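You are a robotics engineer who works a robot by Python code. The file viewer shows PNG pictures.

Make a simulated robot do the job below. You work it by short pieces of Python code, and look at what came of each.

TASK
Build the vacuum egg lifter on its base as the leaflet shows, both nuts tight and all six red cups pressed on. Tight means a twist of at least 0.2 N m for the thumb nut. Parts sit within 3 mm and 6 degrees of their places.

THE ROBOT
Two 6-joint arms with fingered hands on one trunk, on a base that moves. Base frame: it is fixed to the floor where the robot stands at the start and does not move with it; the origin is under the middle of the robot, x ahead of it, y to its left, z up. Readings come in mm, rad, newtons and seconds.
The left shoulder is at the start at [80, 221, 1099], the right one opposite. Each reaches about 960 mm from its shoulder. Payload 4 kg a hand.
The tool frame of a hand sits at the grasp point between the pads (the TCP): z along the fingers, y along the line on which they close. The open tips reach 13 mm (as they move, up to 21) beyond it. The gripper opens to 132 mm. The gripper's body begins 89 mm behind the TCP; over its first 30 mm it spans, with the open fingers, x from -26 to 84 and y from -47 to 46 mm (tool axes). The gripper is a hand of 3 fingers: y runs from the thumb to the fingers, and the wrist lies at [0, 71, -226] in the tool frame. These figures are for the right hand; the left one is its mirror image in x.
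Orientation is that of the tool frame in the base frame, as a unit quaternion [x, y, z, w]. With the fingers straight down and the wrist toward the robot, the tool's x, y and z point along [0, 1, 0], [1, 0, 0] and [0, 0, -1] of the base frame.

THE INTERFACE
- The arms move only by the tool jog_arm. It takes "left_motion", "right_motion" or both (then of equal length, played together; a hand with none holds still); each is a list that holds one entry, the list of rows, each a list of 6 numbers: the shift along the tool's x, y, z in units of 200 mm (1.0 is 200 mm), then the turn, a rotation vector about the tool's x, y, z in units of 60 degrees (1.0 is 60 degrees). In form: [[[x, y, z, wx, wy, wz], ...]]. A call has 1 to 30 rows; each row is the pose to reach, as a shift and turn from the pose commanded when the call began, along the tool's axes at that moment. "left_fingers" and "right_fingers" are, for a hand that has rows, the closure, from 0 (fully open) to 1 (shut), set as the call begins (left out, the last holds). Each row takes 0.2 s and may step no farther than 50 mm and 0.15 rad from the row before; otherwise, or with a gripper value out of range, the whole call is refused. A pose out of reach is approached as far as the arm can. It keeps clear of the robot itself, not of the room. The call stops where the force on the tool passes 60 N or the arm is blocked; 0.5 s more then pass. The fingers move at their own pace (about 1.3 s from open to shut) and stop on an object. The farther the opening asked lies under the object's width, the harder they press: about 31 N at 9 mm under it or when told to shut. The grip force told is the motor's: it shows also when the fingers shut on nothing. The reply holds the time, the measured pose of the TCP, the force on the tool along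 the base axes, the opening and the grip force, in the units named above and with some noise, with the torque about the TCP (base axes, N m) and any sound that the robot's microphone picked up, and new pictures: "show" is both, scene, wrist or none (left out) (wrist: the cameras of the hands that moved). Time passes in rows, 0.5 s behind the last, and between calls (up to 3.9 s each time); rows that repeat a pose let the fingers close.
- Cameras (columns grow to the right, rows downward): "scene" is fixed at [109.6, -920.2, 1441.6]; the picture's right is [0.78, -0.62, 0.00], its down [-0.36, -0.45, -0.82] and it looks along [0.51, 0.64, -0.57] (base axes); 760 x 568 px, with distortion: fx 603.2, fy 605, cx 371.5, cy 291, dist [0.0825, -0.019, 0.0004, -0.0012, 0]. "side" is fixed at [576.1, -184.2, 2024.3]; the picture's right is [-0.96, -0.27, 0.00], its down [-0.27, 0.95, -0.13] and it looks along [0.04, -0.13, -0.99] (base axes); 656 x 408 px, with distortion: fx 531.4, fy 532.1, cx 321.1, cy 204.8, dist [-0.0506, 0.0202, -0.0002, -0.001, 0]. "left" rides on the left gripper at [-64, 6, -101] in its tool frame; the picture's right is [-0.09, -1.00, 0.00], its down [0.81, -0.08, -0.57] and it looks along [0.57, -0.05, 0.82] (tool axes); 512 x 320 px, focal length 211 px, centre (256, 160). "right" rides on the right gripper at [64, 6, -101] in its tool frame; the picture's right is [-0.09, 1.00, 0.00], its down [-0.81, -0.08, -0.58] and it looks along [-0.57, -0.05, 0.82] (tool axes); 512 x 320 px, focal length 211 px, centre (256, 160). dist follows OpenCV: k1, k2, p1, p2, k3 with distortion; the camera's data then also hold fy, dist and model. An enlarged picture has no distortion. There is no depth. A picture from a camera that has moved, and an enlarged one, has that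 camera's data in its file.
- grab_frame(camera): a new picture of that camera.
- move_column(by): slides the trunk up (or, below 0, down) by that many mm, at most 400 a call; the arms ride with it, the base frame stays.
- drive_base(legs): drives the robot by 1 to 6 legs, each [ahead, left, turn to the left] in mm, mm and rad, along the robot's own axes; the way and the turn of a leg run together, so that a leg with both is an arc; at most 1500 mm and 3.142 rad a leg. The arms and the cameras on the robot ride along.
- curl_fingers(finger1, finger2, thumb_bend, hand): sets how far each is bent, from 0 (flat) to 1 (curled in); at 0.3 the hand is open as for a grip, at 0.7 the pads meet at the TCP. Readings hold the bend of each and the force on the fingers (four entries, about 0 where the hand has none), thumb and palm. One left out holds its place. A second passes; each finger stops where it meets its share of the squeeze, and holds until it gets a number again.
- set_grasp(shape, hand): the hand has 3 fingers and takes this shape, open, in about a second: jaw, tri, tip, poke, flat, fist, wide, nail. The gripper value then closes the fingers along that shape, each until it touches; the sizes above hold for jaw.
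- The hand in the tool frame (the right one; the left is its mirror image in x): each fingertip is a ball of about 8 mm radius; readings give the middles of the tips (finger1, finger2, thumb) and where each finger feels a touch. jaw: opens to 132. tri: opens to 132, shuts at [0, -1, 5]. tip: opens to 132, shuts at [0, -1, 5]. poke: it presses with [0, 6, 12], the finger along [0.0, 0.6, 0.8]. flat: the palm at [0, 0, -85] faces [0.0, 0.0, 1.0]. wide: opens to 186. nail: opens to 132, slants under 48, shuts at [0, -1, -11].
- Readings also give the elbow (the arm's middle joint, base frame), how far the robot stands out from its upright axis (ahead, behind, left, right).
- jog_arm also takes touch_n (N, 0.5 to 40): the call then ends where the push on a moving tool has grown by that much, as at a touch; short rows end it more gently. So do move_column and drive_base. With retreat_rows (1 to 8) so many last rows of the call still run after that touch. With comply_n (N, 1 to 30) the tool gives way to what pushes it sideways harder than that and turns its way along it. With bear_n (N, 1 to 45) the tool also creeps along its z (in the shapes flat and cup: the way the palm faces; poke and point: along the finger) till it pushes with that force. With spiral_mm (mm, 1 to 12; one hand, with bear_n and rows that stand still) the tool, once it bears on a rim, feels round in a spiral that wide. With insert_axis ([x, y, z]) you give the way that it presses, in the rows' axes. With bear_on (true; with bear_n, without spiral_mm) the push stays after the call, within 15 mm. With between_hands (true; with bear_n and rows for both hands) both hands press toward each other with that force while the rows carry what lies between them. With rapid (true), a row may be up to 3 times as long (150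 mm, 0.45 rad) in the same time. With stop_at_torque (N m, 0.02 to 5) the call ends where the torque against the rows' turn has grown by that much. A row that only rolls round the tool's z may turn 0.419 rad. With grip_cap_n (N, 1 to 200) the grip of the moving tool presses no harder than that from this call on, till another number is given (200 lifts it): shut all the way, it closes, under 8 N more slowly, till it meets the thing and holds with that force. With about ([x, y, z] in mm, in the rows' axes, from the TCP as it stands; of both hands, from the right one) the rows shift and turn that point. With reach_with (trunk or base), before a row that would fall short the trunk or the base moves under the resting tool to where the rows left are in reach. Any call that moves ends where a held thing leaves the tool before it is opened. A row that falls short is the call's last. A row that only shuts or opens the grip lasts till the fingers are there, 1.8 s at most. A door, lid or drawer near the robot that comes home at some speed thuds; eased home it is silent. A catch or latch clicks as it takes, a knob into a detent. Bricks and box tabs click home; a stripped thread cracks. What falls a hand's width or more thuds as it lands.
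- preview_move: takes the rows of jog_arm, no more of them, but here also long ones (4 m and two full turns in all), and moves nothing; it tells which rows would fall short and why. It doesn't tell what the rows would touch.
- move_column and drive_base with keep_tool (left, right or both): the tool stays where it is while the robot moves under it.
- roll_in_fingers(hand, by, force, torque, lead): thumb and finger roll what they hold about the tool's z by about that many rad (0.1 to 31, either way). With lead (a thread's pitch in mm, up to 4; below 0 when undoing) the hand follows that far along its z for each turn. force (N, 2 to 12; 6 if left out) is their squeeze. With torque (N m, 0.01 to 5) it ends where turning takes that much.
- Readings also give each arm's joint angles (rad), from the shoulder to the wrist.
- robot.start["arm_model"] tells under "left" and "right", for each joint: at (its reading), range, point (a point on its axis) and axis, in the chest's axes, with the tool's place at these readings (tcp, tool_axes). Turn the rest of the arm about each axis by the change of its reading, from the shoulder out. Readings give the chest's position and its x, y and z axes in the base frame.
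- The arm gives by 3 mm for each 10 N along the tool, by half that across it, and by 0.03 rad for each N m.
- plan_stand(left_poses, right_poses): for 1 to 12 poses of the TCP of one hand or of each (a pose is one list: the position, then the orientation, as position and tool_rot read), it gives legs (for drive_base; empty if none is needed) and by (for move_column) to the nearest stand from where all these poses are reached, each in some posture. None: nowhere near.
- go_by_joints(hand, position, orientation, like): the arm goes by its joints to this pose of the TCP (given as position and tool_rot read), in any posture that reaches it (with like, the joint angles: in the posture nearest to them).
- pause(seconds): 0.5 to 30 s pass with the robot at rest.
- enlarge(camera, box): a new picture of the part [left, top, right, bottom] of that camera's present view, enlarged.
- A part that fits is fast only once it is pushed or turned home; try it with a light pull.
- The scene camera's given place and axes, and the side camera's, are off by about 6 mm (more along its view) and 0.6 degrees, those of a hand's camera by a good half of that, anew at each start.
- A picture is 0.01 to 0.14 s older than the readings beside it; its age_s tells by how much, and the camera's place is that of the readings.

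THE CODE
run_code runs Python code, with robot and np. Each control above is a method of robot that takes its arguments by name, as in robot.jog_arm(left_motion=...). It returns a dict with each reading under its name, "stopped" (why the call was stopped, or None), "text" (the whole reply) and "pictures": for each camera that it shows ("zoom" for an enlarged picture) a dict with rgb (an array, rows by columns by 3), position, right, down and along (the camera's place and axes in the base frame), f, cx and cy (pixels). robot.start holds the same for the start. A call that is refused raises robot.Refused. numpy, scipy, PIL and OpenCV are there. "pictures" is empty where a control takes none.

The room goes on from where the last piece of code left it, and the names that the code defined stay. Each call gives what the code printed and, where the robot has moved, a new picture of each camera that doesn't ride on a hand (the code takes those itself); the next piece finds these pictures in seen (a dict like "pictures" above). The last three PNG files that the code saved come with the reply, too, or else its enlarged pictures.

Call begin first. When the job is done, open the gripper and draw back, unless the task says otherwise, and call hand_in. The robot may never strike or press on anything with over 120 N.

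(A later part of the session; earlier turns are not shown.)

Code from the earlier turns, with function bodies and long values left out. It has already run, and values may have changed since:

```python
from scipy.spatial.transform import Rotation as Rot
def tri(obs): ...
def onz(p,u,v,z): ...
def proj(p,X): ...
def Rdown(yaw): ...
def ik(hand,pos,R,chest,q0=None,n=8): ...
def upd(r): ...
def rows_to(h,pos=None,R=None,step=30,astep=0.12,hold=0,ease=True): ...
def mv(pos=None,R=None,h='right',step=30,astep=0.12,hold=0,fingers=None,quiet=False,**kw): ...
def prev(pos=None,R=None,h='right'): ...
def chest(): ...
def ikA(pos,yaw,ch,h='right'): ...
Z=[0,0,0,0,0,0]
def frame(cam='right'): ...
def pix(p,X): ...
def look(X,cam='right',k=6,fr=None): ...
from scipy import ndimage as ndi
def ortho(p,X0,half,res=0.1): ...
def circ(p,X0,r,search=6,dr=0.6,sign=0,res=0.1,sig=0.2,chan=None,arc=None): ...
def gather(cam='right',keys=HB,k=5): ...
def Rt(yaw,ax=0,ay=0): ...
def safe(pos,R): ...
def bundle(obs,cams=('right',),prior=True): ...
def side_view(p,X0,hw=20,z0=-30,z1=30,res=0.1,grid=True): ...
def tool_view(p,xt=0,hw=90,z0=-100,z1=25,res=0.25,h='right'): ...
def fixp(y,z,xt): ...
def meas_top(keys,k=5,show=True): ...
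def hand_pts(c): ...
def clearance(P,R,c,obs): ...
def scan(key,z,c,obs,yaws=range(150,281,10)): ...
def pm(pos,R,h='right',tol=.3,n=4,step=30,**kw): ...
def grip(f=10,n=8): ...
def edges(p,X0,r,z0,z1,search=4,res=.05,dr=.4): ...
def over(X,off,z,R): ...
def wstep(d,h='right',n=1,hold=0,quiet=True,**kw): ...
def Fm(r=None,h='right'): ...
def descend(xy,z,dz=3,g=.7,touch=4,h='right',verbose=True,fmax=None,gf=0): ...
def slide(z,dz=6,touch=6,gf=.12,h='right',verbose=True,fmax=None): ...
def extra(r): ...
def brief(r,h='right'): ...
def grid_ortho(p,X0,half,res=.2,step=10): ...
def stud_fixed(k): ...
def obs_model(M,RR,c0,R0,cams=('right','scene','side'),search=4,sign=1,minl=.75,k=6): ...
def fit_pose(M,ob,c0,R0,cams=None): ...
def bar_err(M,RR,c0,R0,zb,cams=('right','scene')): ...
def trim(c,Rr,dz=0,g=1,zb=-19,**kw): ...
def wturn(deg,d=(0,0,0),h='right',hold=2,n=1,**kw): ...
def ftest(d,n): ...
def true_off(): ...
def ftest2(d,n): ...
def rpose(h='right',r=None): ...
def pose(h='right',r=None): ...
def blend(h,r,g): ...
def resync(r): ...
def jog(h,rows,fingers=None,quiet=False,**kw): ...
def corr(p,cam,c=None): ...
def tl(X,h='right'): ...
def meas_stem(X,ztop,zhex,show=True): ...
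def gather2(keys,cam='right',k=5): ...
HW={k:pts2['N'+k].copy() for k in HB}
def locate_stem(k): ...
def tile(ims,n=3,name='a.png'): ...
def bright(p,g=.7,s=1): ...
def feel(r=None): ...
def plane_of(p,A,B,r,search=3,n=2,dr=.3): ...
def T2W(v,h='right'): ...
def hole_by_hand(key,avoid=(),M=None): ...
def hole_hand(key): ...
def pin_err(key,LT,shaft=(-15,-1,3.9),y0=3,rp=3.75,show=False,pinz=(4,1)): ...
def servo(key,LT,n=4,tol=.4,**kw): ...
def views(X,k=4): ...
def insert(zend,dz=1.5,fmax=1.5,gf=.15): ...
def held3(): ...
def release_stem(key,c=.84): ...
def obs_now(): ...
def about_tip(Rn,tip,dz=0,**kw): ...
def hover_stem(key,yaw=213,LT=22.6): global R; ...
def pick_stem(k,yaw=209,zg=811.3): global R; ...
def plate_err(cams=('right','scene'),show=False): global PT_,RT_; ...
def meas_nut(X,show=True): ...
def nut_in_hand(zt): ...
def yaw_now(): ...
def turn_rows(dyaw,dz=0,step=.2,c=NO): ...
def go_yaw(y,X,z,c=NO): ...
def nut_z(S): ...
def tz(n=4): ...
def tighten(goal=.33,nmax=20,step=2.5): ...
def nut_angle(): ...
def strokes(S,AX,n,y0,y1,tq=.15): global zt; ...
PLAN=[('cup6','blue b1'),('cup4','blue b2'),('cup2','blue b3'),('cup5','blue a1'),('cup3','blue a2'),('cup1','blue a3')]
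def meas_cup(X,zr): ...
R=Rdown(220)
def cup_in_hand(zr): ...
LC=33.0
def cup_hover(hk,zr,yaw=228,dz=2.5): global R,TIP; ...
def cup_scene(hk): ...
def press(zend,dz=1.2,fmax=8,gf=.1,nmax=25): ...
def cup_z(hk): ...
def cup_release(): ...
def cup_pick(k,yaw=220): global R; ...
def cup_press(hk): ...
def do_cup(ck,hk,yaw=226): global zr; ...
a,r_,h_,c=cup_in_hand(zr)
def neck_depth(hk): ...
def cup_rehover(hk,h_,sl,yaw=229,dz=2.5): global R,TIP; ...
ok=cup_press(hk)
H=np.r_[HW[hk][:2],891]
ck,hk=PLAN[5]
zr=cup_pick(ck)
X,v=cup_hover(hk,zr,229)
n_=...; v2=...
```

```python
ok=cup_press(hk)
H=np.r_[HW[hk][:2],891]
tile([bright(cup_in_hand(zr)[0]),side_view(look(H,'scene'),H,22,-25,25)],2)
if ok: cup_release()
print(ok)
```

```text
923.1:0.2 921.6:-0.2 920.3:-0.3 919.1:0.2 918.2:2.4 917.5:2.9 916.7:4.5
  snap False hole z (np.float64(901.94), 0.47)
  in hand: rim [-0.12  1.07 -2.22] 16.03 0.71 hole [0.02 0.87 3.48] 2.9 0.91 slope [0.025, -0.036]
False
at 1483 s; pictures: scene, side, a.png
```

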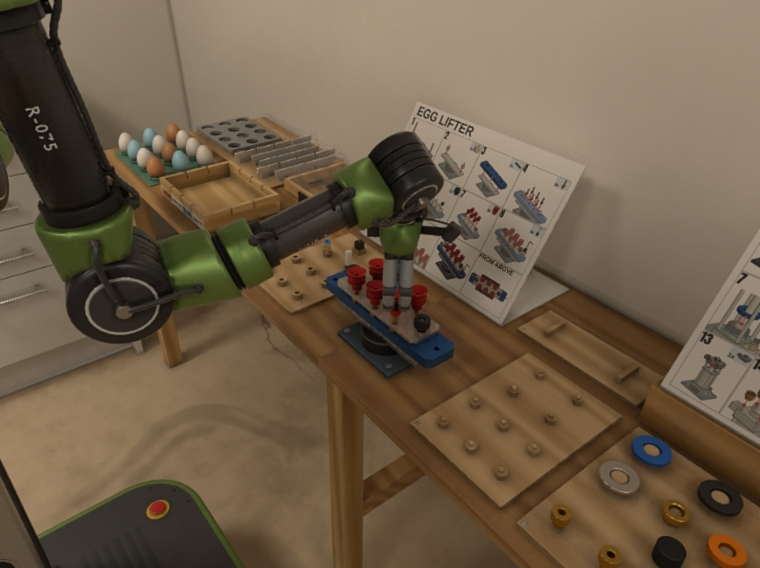

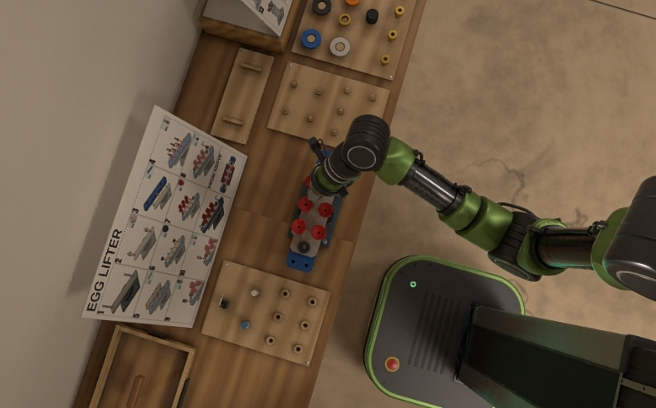

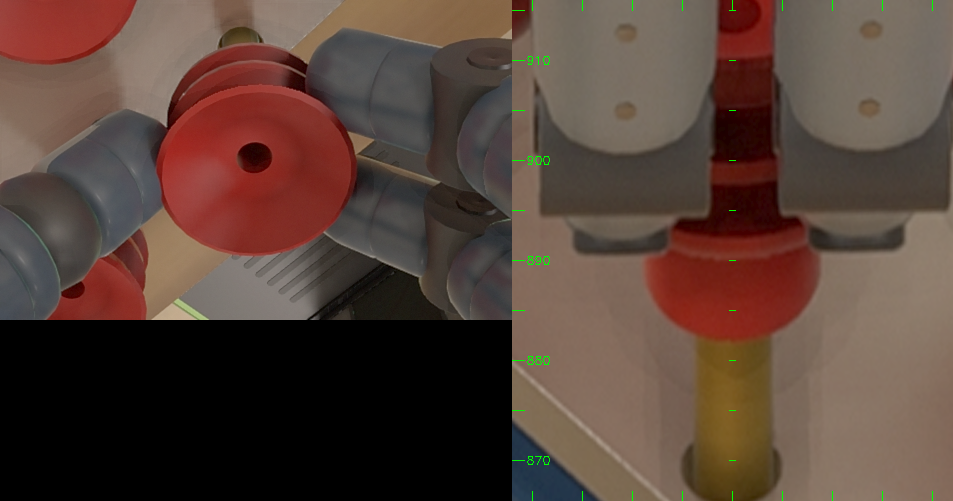

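```python
r=jog('right',[Z]*6,quiet=True);feel();print(Fm());print(r['text'][:1500])
P,Rr=pose();print(P,TIP,T2W(TIP),HW[hk])
for k in ['blue b3','blue b2','blue a2']: print(k,tl(np.r_[HW[k][:2],912]))
a=look(T2W([0,-20,10]),k=4);b=look(T2W([0,-20,10]),'side',k=6);tile([bright(a),bright(b)],2)
```

```text
tips [[11.8, 17.9, 4.6], [-12.4, 17.6, 4.9], [-0.1, -19.8, 4.1]] f [5.4, 6.0, 0.1, 0.0, 11.9, 0.0] touch [[7.6, 14.0, 3.8], [-9.0, 14.0, 3.9], [-0.6, -14.2, 3.8]] w 23.6 F [0.91 0.74 4.35]
[0.91 0.74 4.35]
clock: 1484.3
left_position: [325.0, 442.7, 971.5]
left_tool_rot: [0.631, 0.692, 0.346, -0.056]
left_wrist_force: [0.3, 1.1, 0.0]
left_mean force: [-0.01, -0.04, 0.06]
left_torque: [0.01, -0.02, 0.0]
left_width: 131.9
left_gripper_force: 0.1
left_shape: jaw
left_bend: [0.3, 0.3, 0.3]
left_finger forces: [0.0, 0.0, 0.0, 0.0, 0.0, 0.1]
left_fingertips: [[-12.2, 74.0, 5.4], [11.5, 74.0, 4.8], [-0.5, -75.1, 3.4]]
left_joint angles: [1.103, -0.403, 0.0, 2.32, -0.499, -1.614, -0.908]
left_elbow: [155.3, 16.6, 1090.8]
right_position: [604.4, -369.0, 918.2]
right_tool_rot: [0.938, -0.347, -0.008, 0.01]
right_wrist_force: [0.7, -0.5, 4.7]
right_mean force: [0.91, 0.74, 4.35]
right_torque: [0.02, -0.03, 0.01]
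right_width: 23.6
right_gripper_force: 12.5
right_shape: jaw
right_bend: [0.64, 0.64, 0.63]
right_finger forces: [5.4, 6.0, 0.1, 0.0, 11.9, 0.0]
right_fingertips: [[11.8, 17.9, 4.6], [-12.4, 17.6, 4.9], [-0.1, -19.8, 4.1]]
right_touch: [[7.6, 14.0, 3.8], [-9.0, 14.0, 3.9], [-0.6, -14.2, 3.8]]
right_joint angles: [0.262, -0.014, 0.0, 1.902, 0.604, -1.566, 2.117]
right_elbow: [236.9, -332.4, 1074.6]
right joints allow a turn about the tool's z of: [0.698, -0.698]
trunk travel left (down, up): [-702.0, 138.0]
robot x, y, heading: [124.5, -104.7, -0.003]
stands out: [552.0, 290.0, 569.0, 377.0]
chest position: [126.3, -102.4, 1450.7]
chest axes: [[1.0, -0.003, -0.0009], [0.003, 1.0, -0.0002], [0.0009, 0.0002, 1.0]]
[ 603.73 -368.87  916.66] [ 0.49  0.67 30.78] [ 602.92 -370.1   885.9 ] [ 603.28 -368.66  855.5 ]
blue b3 [ 33.36 -28.17   3.61]
blue b2 [  1.56 -66.4    2.93]
blue a2 [-32.25 -38.35   3.98]
at 1484 s; pictures: scene, side, a.png
```

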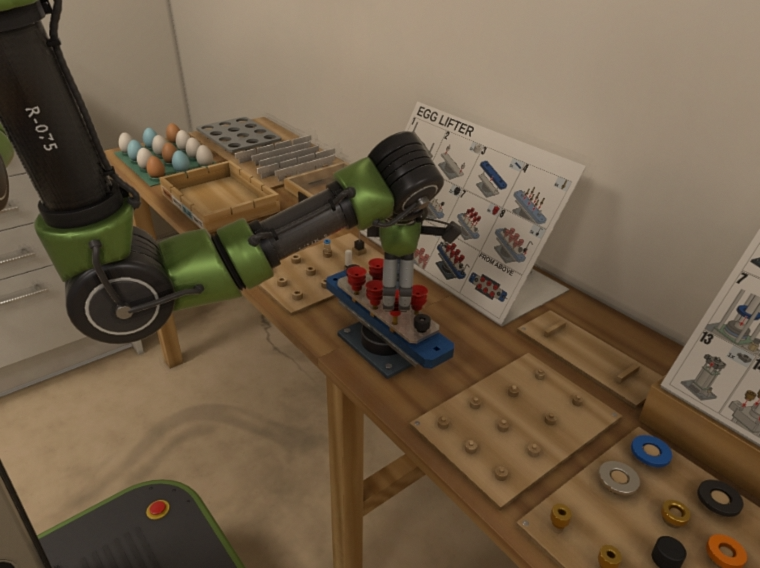

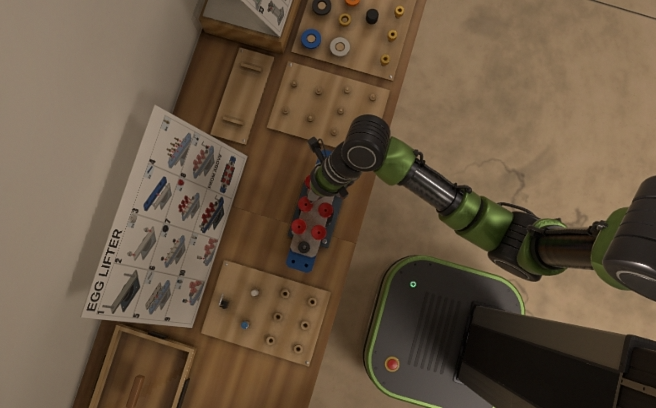

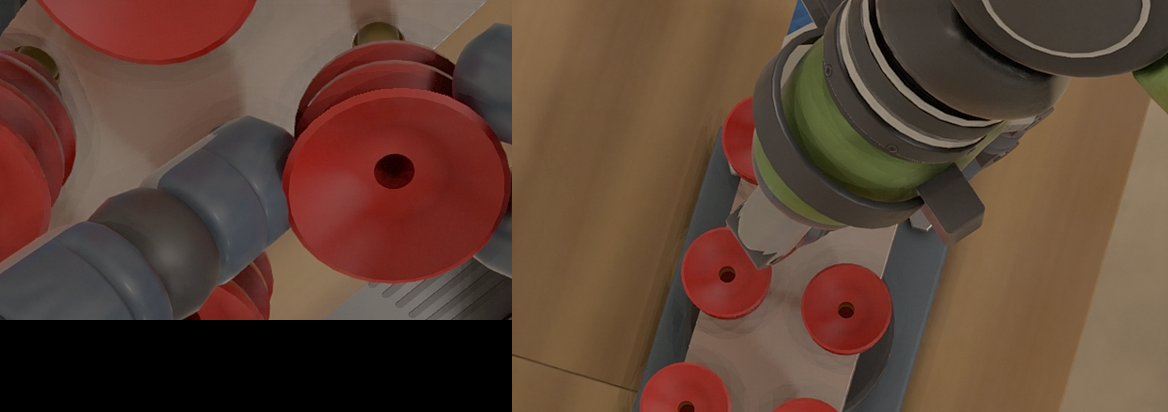

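```python
wstep([.4,.3,1.5],hold=3);print(Fm())
wstep([.4,.4,0],hold=3);print(Fm())
ok=cup_press(hk)
tile([bright(cup_in_hand(zr)[0]),side_view(look(H,'scene'),H,22,-25,25)],2)
if ok: cup_release()
print(ok)
```

```text
[1.31 0.78 2.9 ]
[ 0.28 -0.05  2.25]
   916.7:0.9 915.5:0.4 914.3:0.7 913.0:0.8 911.4:1.1 910.3:0.5 909.0:0.6 908.0:3.6heard: snap 907.2:5.5 906.5:7.0
  snap True hole z (np.float64(905.92), 0.67)
  pull [ 0.65  0.87 -2.5 ] (np.float64(905.77), 0.64) 
  in hand: rim [ 0.05  1.2  -2.22] 16.01 0.71 hole [0.16 1.08 3.48] 2.9 1.0 slope [0.02, -0.021]
True
at 1505 s; pictures: scene, side, a.png
```

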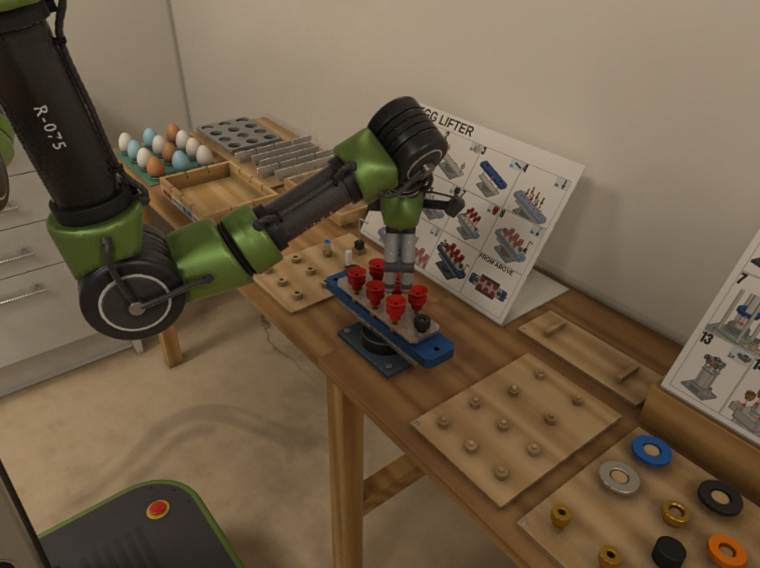

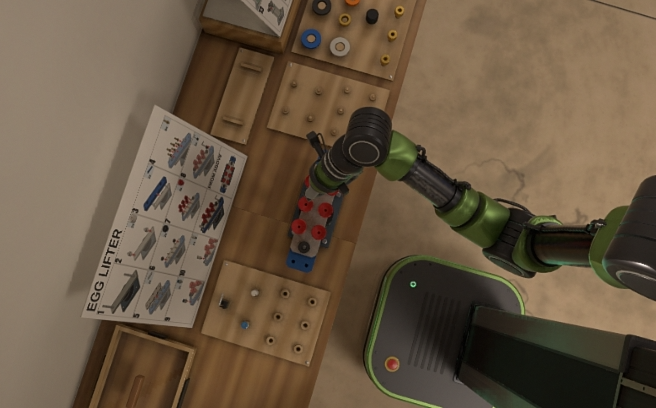

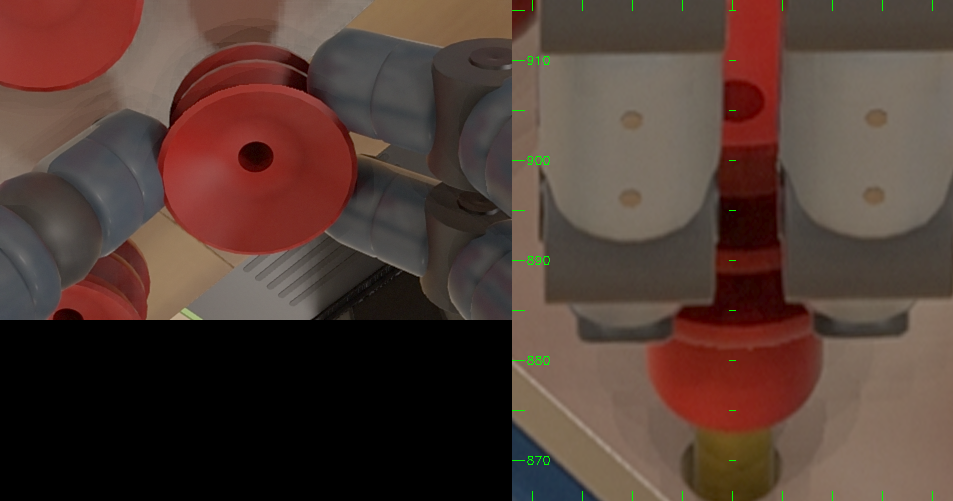

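```python
SQ=np.array([623.8,-441.6,855.5])
R=Rdown(229);mv(over(SQ,(0,1),960,R),R,fingers=.6,quiet=True);mv(over(SQ+[0,-15,0],(0,1),925,R),R,hold=2,quiet=True)
q1=look(SQ,k=6);q2=look(SQ,'scene');
R=Rdown(255);mv(over(SQ+[0,-15,0],(0,1),925,R),R,hold=2,quiet=True);q3=look(SQ,k=6)
tile([grid_ortho(q,SQ,25,.1,5) for q in(q1,q2,q3)],3)
```

```text
at 1509 s; pictures: scene, side, a.png
```

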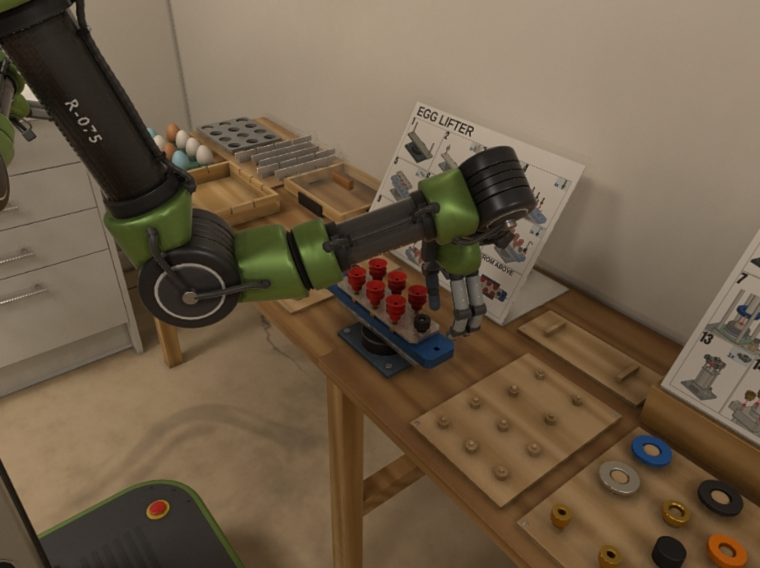

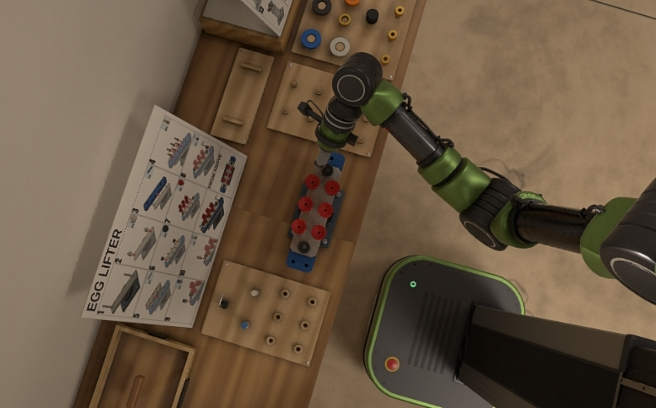

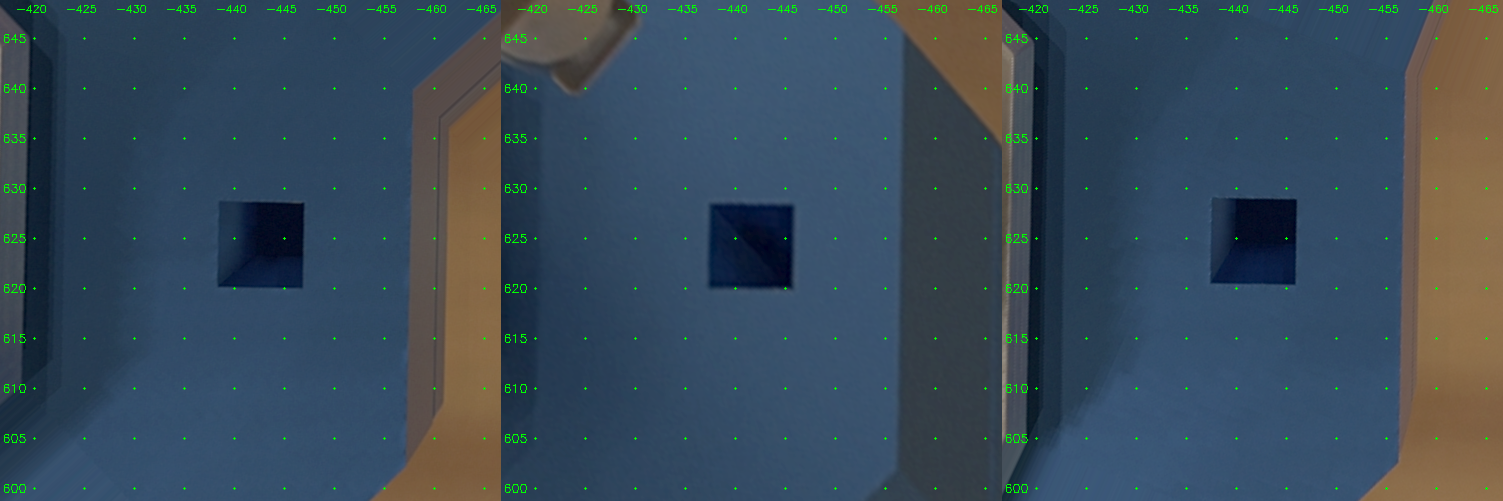

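```python
SQ=np.array([624.2,-441.7,855.5])
R=Rdown(229);mv([624,-400,1000],R,quiet=True);mv([640,-250,1000],R,quiet=True)
print(chest())
for by in(125,180,220,250):
    ch=np.array([126,by,1430.])
    for yw in (178,):
        q=ikA([762,-68,815],yw,ch);q2=ikA([762,-68,970],yw,ch);q3=ikA([624,-441,870],yw,ch)
        print(by,yw,None if q is None else np.round(q,2),None if q2 is None else np.round(q2,2),None if q3 is None else np.round(q3,2))
print([ (j['range']) for j in robot.start['arm_model']['right']['joints']] if 'joints' in robot.start['arm_model']['right'] else robot.start['arm_model']['right'])
r=resync(robot.drive_base(legs=[[0,225,0]],keep_tool='right'));print(r['stopped'],chest(),r['text'][-700:])
```

```text
[ 127.  -102.7 1450.5]
125 178 None None [ 0.77  0.3   0.    1.42  0.48 -1.21  2.35]
180 178 None None [ 0.85  0.41  0.    1.25  0.53 -1.19  2.25]
220 178 None None [ 0.9   0.51  0.    1.09  0.56 -1.17  2.17]
250 178 [ 0.19  0.33  0.    1.22  0.13 -0.86  2.94] [ 0.19  0.36  0.    1.62  0.1  -1.29  2.99] [ 0.93  0.6   0.    0.95  0.58 -1.14  2.11]
{'at': [0.10472, 1.41232, 0.0, 2.29336, 0.07051, 1.88251, -0.05864], 'range': [[-1.8675, 1.8675], [-1.15192, 2.16421], [0.0, 0.0], [0.03491, 2.56563], [-2.86234, 2.86234], [-2.00713, 2.00713], [-3.00197, 3.00197]], 'point': [[77.0, -221.5, 103.8], [77.3, -221.4, 0.2], [187.8, -233.0, -17.3], [451.6, -260.7, -20.6], [425.0, -258.0, 92.1], [300.8, -245.1, 288.4], [256.0, -245.1, 234.6]], 'axis': [[0.0025, 0.0006, -1.0], [-0.1045, -0.9945, -0.0008], [0.0, 0.0, 0.0], [-0.1045, -0.9945, -0.0008], [-0.5339, 0.0554, 0.8437], [-0.0452, -0.9983, 0.037], [-0.6398, 0.0005, -0.7685]], 'slides': [False, False, False, False, False, False, False], 'tcp': [231.0, -245.0, 62.5], 'tool_axes': [[0.0001, 1.0, 0.0006], [1.0, -0.0001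, 0.0038], [0.0038, 0.0006, -1.0]]}
None [ 126.4  116.8 1449. ] 52.7, 999.4]
right_tool_rot: [0.937, -0.35, 0.0, 0.0]
right_wrist_force: [0.4, 0.1, -0.4]
right_torque: [0.02, 0.0, 0.02]
right_width: 52.7
right_gripper_force: 0.0
right_shape: jaw
right_bend: [0.54, 0.54, 0.54]
right_finger forces: [0.0, 0.1, 0.1, 0.0, 0.1, 0.0]
right_fingertips: [[12.2, 34.2, 4.1], [-11.5, 33.5, 4.5], [-0.5, -34.8, 3.9]]
right_joint angles: [0.485, 0.227, 0.0, 1.848, 0.7, -1.812, 2.073]
right_elbow: [314.6, -159.6, 1091.6]
trunk travel left (down, up): [-702.0, 138.0]
robot x, y, heading: [124.5, 116.0, 0.006]
stands out: [586.0, 290.0, 568.0, 488.0]
chest position: [126.4, 116.8, 1449.0]
chest axes: [[1.0, 0.0031, -0.0014], [-0.0031, 1.0, 0.0005], [0.0014, -0.0005, 1.0]]
at 1517 s; pictures: scene, side
```

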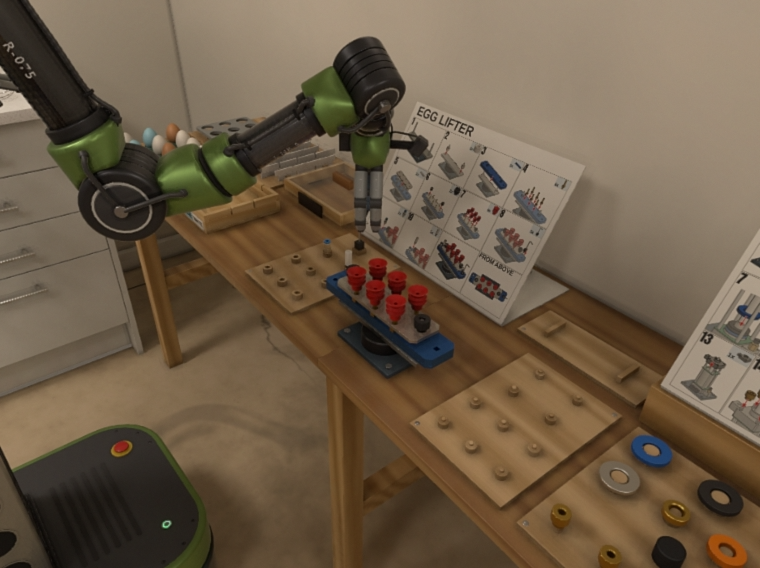

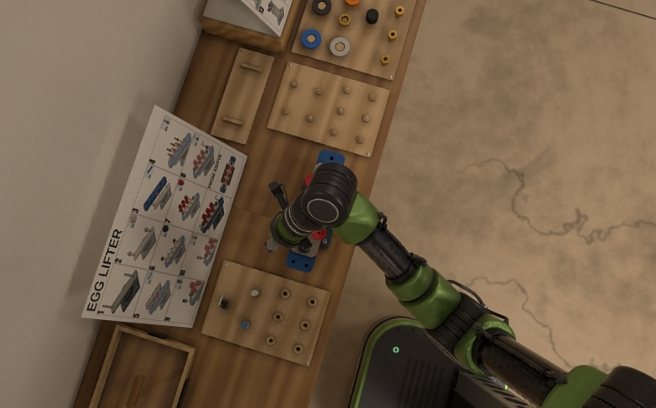

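```python
SN=np.array([762,-68,808.])
R=Rdown(209);mv([720,-100,1000],R,quiet=True);mv([735,-80,915],R,hold=2,quiet=True)
s1=look(SN+[0,0,15],k=4);s2=look(SN+[0,0,20],'scene',k=8)
mv([700,-140,935],Rdown(235),hold=2,quiet=True);s3=look(SN+[0,0,15],k=4);s4=look(SN+[0,0,20],'side',k=8);s5=look(SN+[0,0,20],'scene',k=8)
tile([bright(s) for s in (s1,s3,s5,s4)],2)
```

```text
at 1521 s; pictures: scene, side, a.png
```

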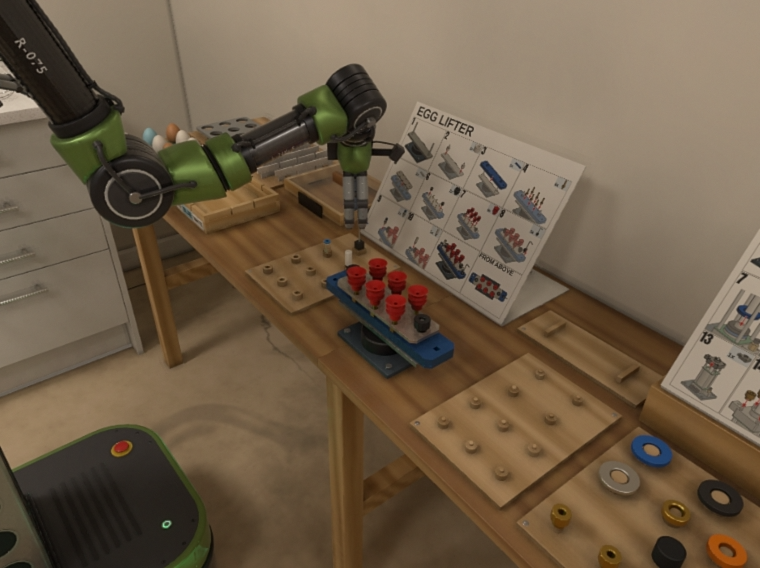

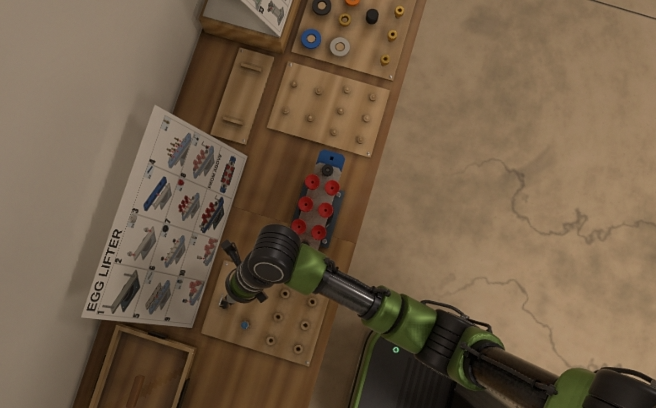

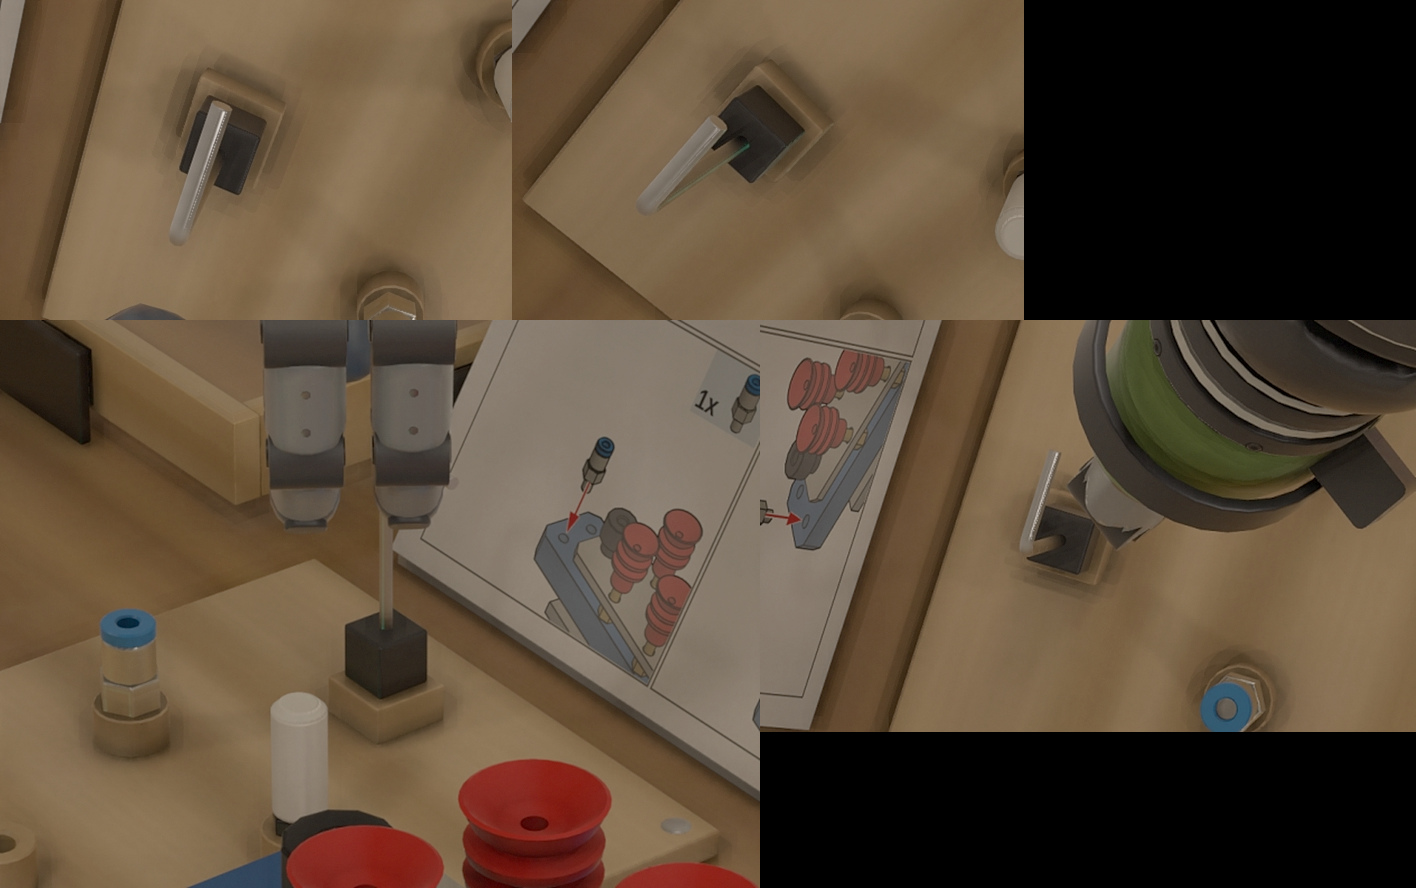

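```python
print('elbow',tri([(s1,177,236),(s3,647-512,205),(s4,1028-760,545-320)]))
print('end',tri([(s1,221,106),(s3,716-512,123),(s4,1055-760,455-320)]))
for z in (814,816,818):
    print(z,[onz(s5,u,v-320,z)[:2].round(1).tolist() for u,v in[(345,623),(381,645),(426,630)]])
print(onz(s5,381,697-320,799.5))
tile([grid_ortho(s,[762,-68,816],22,.1,5) for s in(s1,s3,s5,s4)],4)
```

```text
elbow (array([770.52, -63.17, 865.47]), [0.66, 0.47, 0.22])
end (array([770.39, -88.59, 865.44]), [0.88, 0.58, 0.33])
814 [[763.9, -52.1], [764.5, -66.7], [778.4, -67.6]]
816 [[761.8, -54.9], [762.4, -69.4], [776.3, -70.4]]
818 [[759.7, -57.7], [760.3, -72.2], [774.1, -73.1]]
[763.45 -68.08 799.5 ]
at 1521 s; pictures: a.png
```

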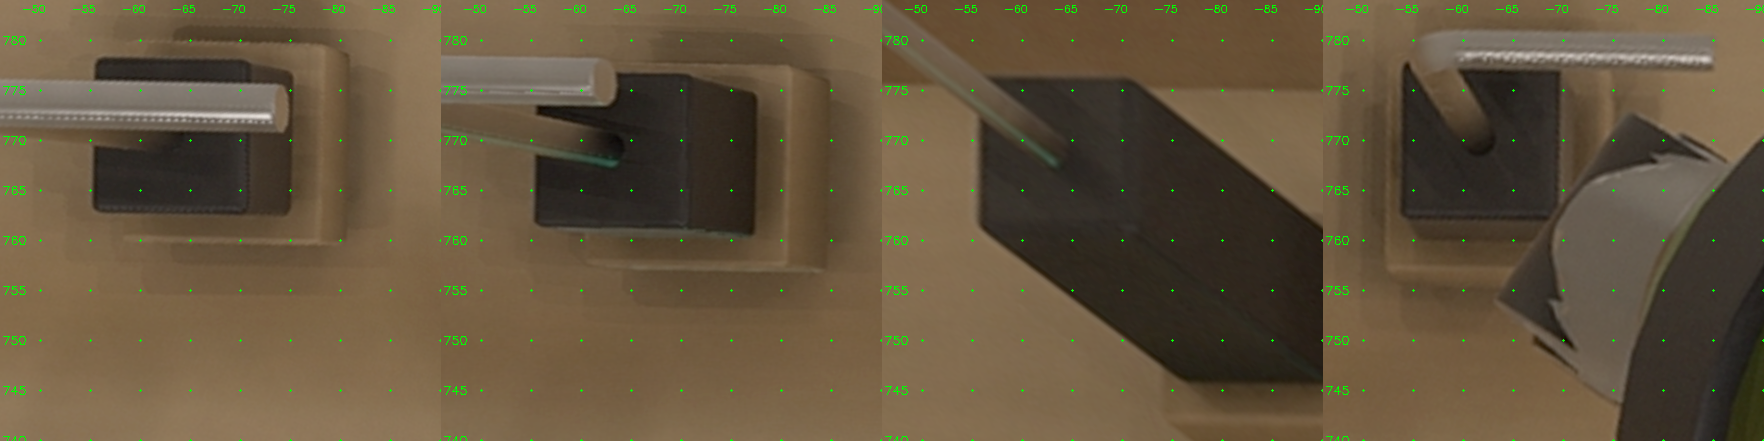

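```python
mv([690,-120,985],Rdown(215),quiet=True)
for sh in ('tip','tri','nail','jaw'):
    resync(robot.set_grasp(shape=sh,hand='right'));r=jog('right',[Z]*7,fingers=.88,quiet=True);print(sh,r['right_fingertips'],r['right_width'])
P,Rl=pose('left');print(P)
Rn=Rot.from_euler('z',-28,degrees=True).as_matrix();sh_=chest()+[77,221,0]
Pn=sh_+Rn@(P-sh_)+[0,0,30];print(Pn)
print(robot.preview_move(left_motion=[[list(map(float,x)) for x in rows_to('left',Pn,Rn@Rl,30,.12)]])['text'][:400])
sc=frame('scene');print('cabinet corner',onz(sc,143,345,0),onz(sc,5,410,0))
```

```text
tip [[11.6, 16.5, 5.1], [-11.4, 15.8, 5.1], [-0.3, -17.1, 4.0]] 14.9
tri [[11.5, 16.0, 4.6], [-12.5, 15.4, 4.6], [0.6, -16.7, 4.5]] 16.9
nail [[12.4, 16.1, -10.9], [-11.5, 15.5, -11.0], [0.7, -16.6, -12.6]] 15.5
jaw [[12.5, 15.9, 5.4], [-11.2, 16.2, 5.1], [0.0, -17.0, 4.3]] 15.1
[321.5 663.7 971.3]
[ 460.78  570.73 1001.3 ]
left hand would fall short: row 2, 3, 4, 5, 6 (row 2: the arm would meet the robot's body; short by 4.0 mm and 0.017 rad; another posture of the arm reaches the last pose; with reach_with the robot looks for a place from which the rows are in reach)
left fingertips at the last pose, as now bent (base frame): [[519.0, 529.0, 1021.0], [524.0, 549.0, 1033.0], [403.0, 606.0, 967.0]]
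cabinet corner [533.25 937.89   0.  ] [ 58.97 890.58   0.  ]
at 1541 s; pictures: scene, side
```

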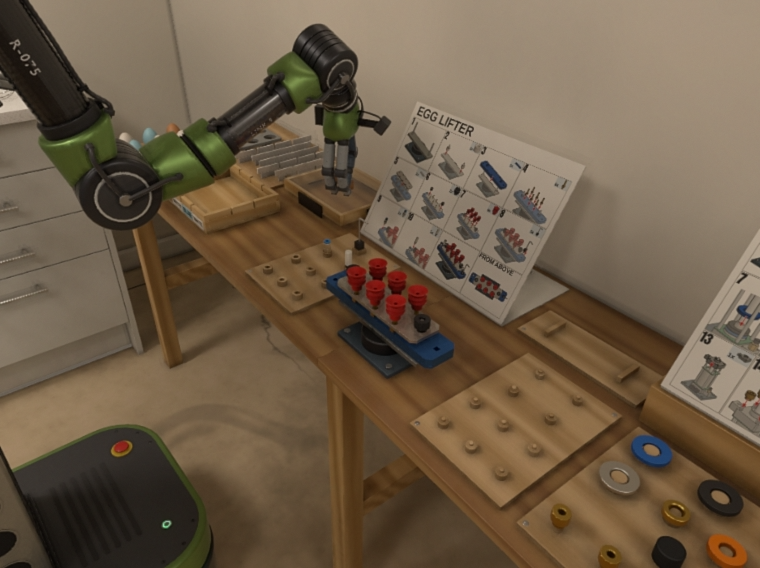

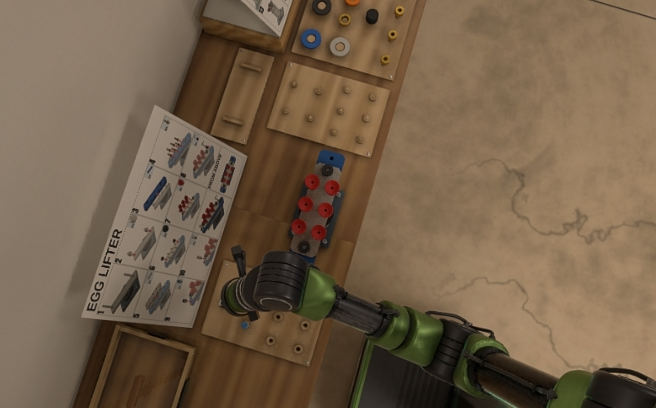

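```python
for Pn,ang in [([520,560,1020],-25),([560,540,1030],-30),([600,520,1040],-35)]:
    Rn=Rot.from_euler('z',ang,degrees=True).as_matrix()
    print(Pn,robot.preview_move(left_motion=[[list(map(float,x)) for x in rows_to('left',Pn,Rn@Rl,30,.12)]])['text'][:330])
for by in(250,270,290,310):
  for cz in (1400,1450,1520):
    ch=np.array([126,by,cz])
    q=ikA([770,-63,810],178.7,ch);q2=ikA([770,-63,930],178.7,ch)
    print(by,cz,None if q is None else np.round(q,2),None if q2 is None else np.round(q2,2))
```

```text
[520, 560, 1020] every row is in reach
left fingertips at the last pose, as now bent (base frame): [[580.0, 521.0, 1040.0], [584.0, 542.0, 1052.0], [460.0, 592.0, 986.0]]
[560, 540, 1030] every row is in reach
left fingertips at the last pose, as now bent (base frame): [[616.0, 496.0, 1050.0], [622.0, 516.0, 1062.0], [503.0, 577.0, 996.0]]
[600, 520, 1040] every row is in reach
left fingertips at the last pose, as now bent (base frame): [[652.0, 471.0, 1060.0], [660.0, 490.0, 1072.0], [547.0, 562.0, 1006.0]]
250 1400 [ 0.18  0.34  0.    1.27  0.13 -0.92  2.95] [ 0.18  0.37  0.    1.57  0.11 -1.26  2.99]
250 1450 [ 0.18  0.36  0.    1.09  0.15 -0.77  2.92] [ 0.18  0.35  0.    1.47  0.11 -1.12  2.97]
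250 1520 [ 0.18  0.47  0.    0.71  0.21 -0.49  2.83] [ 0.18  0.34  0.    1.27  0.13 -0.92  2.95]
270 1400 [ 0.22  0.35  0.    1.26  0.16 -0.92  2.9 ] [ 0.22  0.38  0.    1.56  0.13 -1.26  2.95]
270 1450 [ 0.22  0.38  0.    1.07  0.18 -0.77  2.86] [ 0.22  0.36  0.    1.45  0.14 -1.12  2.93]
270 1520 [ 0.22  0.49  0.    0.67  0.27 -0.49  2.75] [ 0.22  0.35  0.    1.26  0.16 -0.92  2.9 ]
290 1400 [ 0.26  0.37  0.    1.23  0.19 -0.92  2.85] [ 0.26  0.4   0.    1.54  0.16 -1.26  2.91]
290 1450 [ 0.26  0.39  0.    1.05  0.22 -0.77  2.8 ] [ 0.26  0.37  0.    1.43  0.17 -1.12  2.89]
290 1520 [ 0.26  0.51  0.    0.63  0.33 -0.48  2.67] [ 0.26  0.37  0.    1.23  0.19 -0.92  2.85]
310 1400 [ 0.29  0.38  0.    1.21  0.22 -0.92  2.8 ] [ 0.29  0.41  0.    1.52  0.18 -1.25  2.87]
310 1450 [ 0.29  0.41  0.    1.02  0.25 -0.76  2.75] [ 0.29  0.39  0.    1.41  0.19 -1.12  2.85]
310 1520 [ 0.29  0.55  0.    0.57  0.39 -0.47  2.58] [ 0.29  0.38  0.    1.21  0.22 -0.92  2.8 ]
at 1541 s; pictures: scene, side
```

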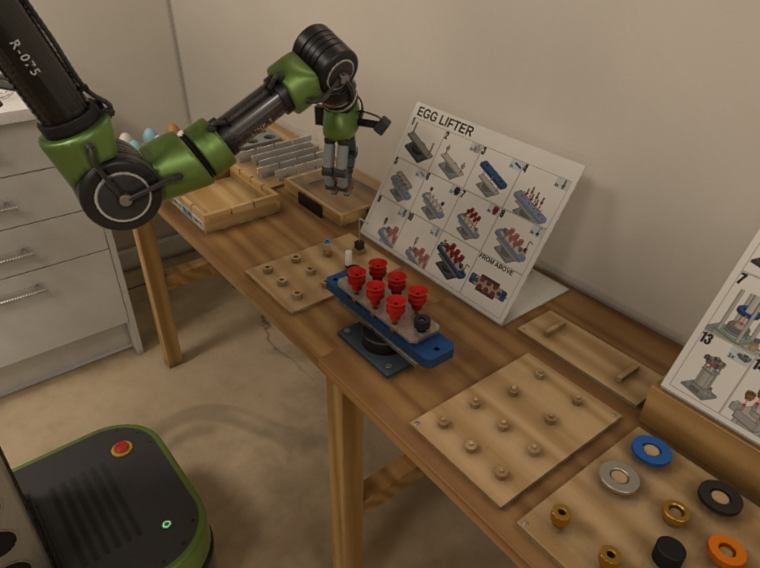

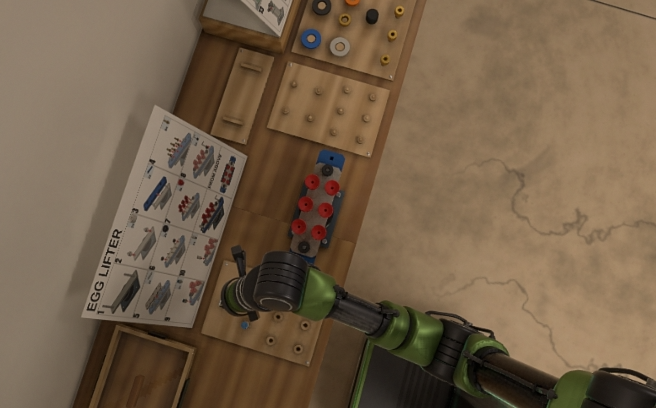

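```python
Rn=Rot.from_euler('z',-25,degrees=True).as_matrix()
r=mv([520,555,1030],Rn@Rl,h='left',quiet=True,hold=1);print(r['stopped'],r['stands out'],r['left_position'])
r=resync(robot.drive_base(legs=[[0,170,0]],keep_tool='right'));print(r['stopped'],chest(),r['stands out'],r['robot x, y, heading'])
SN=np.array([770,-62.8,815.])
R=Rdown(178.7);print(safe(over(SN,(0,1),900,R),R))
```

```text
None [620.0, 290.0, 483.0, 333.0] [518.4, 554.8, 1031.1]
None [ 127.4  289.1 1449.5] [620.0, 290.0, 482.0, 512.0] [123.7, 289.6, 0.005]
True
at 1547 s; pictures: scene, side
```

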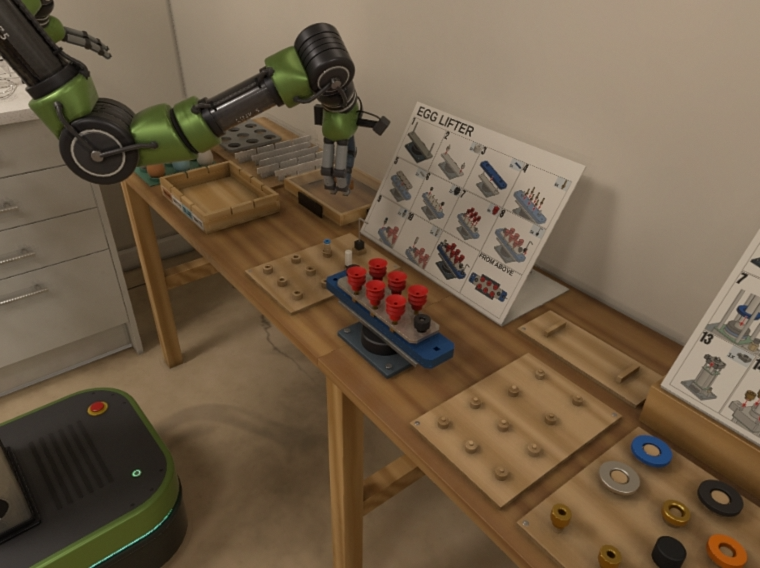

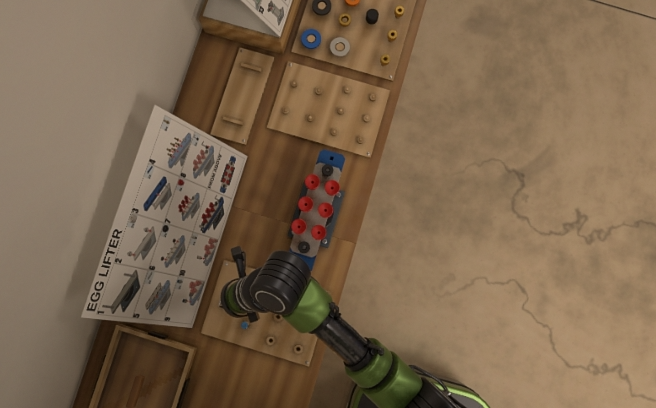

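```python
mv(over(SN,(0,1),960,R),R,fingers=.72,quiet=True);mv(over(SN,(0,1),900,R),R,hold=2,quiet=True)
s6=look(SN+[0,0,5],k=5)
X=np.array([624,-428,869.5]);q4=look(X,'scene');q5=look(X,'side')
tile([grid_ortho(s6,[770,-63,815],22,.1,5)]+[grid_ortho(q,X,28,.1,5) for q in (q3,q4,q5)],2)
```

```text
Traceback (most recent call last):
  File "code39", line 9, in grid_ortho
    im,n,res=ortho(p,np.array(X0,float),half,res);im=(255*(im/255.)**.7).astype(np.uint8)
             ~~~~~^^^^^^^^^^^^^^^^^^^^^^^^^^^^^^^
  File "code18", line 8, in ortho
    uv=pix(p,np.stack([XX,YY,np.full_like(XX,X0[2])],-1))-0.5*PXO
       ~~~^^^^^^^^^^^^^^^^^^^^^^^^^^^^^^^^^^^^^^^^^^^^^^^
  File "code17", line 16, in pix
    uv=proj(p,X)
  File "code6", line 17, in proj
    q=np.asarray(X,float)-np.array(p['position']); z=q@np.array(p['along'])
                                   ~^^^^^^^^^^^^
IndexError: only integers, slices (`:`), ellipsis (`...`), numpy.newaxis (`None`) and integer or boolean arrays are valid indices
at 1550 s; pictures: scene, side, 2622_zoom.png, 2623_zoom.png, 2624_zoom.png
```

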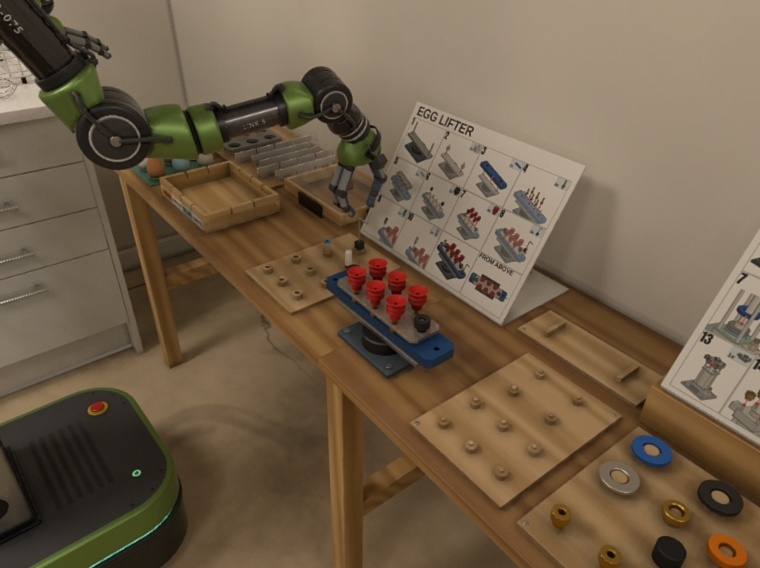

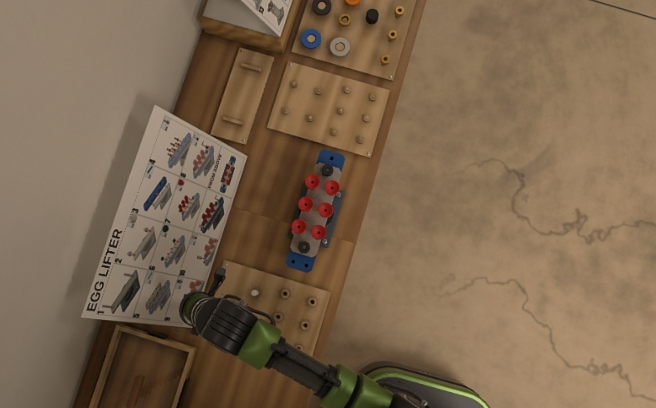

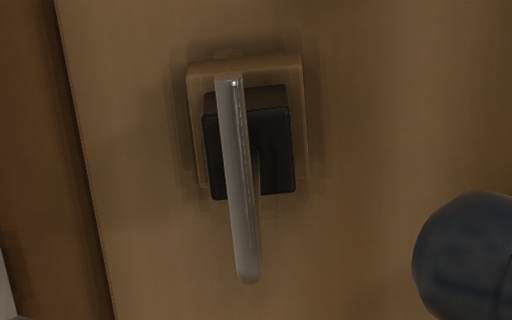

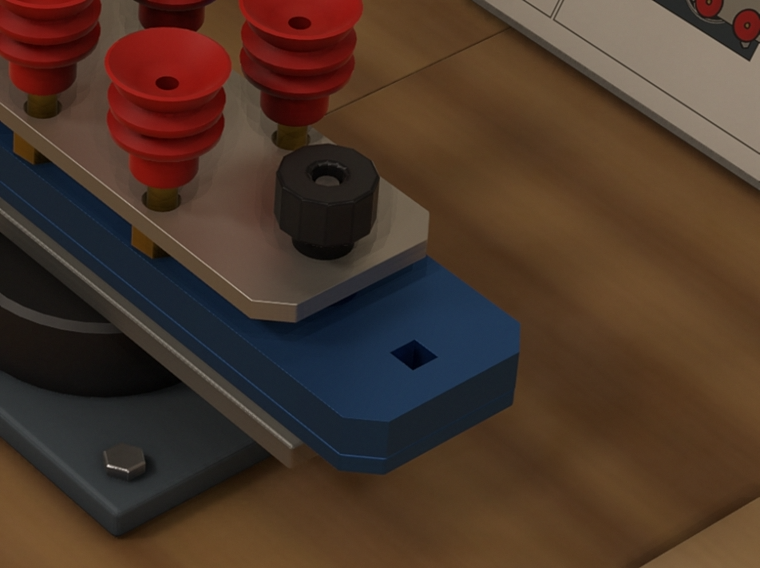

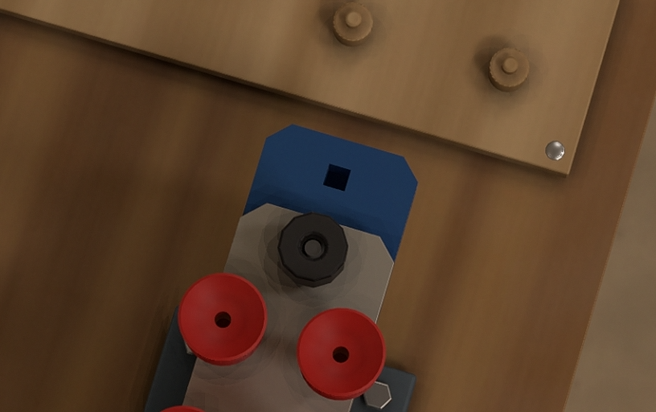

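```python
tile([grid_ortho(s6,[770,-63,815],24,.1,5),grid_ortho(q5,[624,-432,855.5],24,.1,5)]+[grid_ortho(q,[624,-428,869.5],24,.1,5) for q in (q4,q5)],2)
```

```text
at 1550 s; pictures: a.png
```

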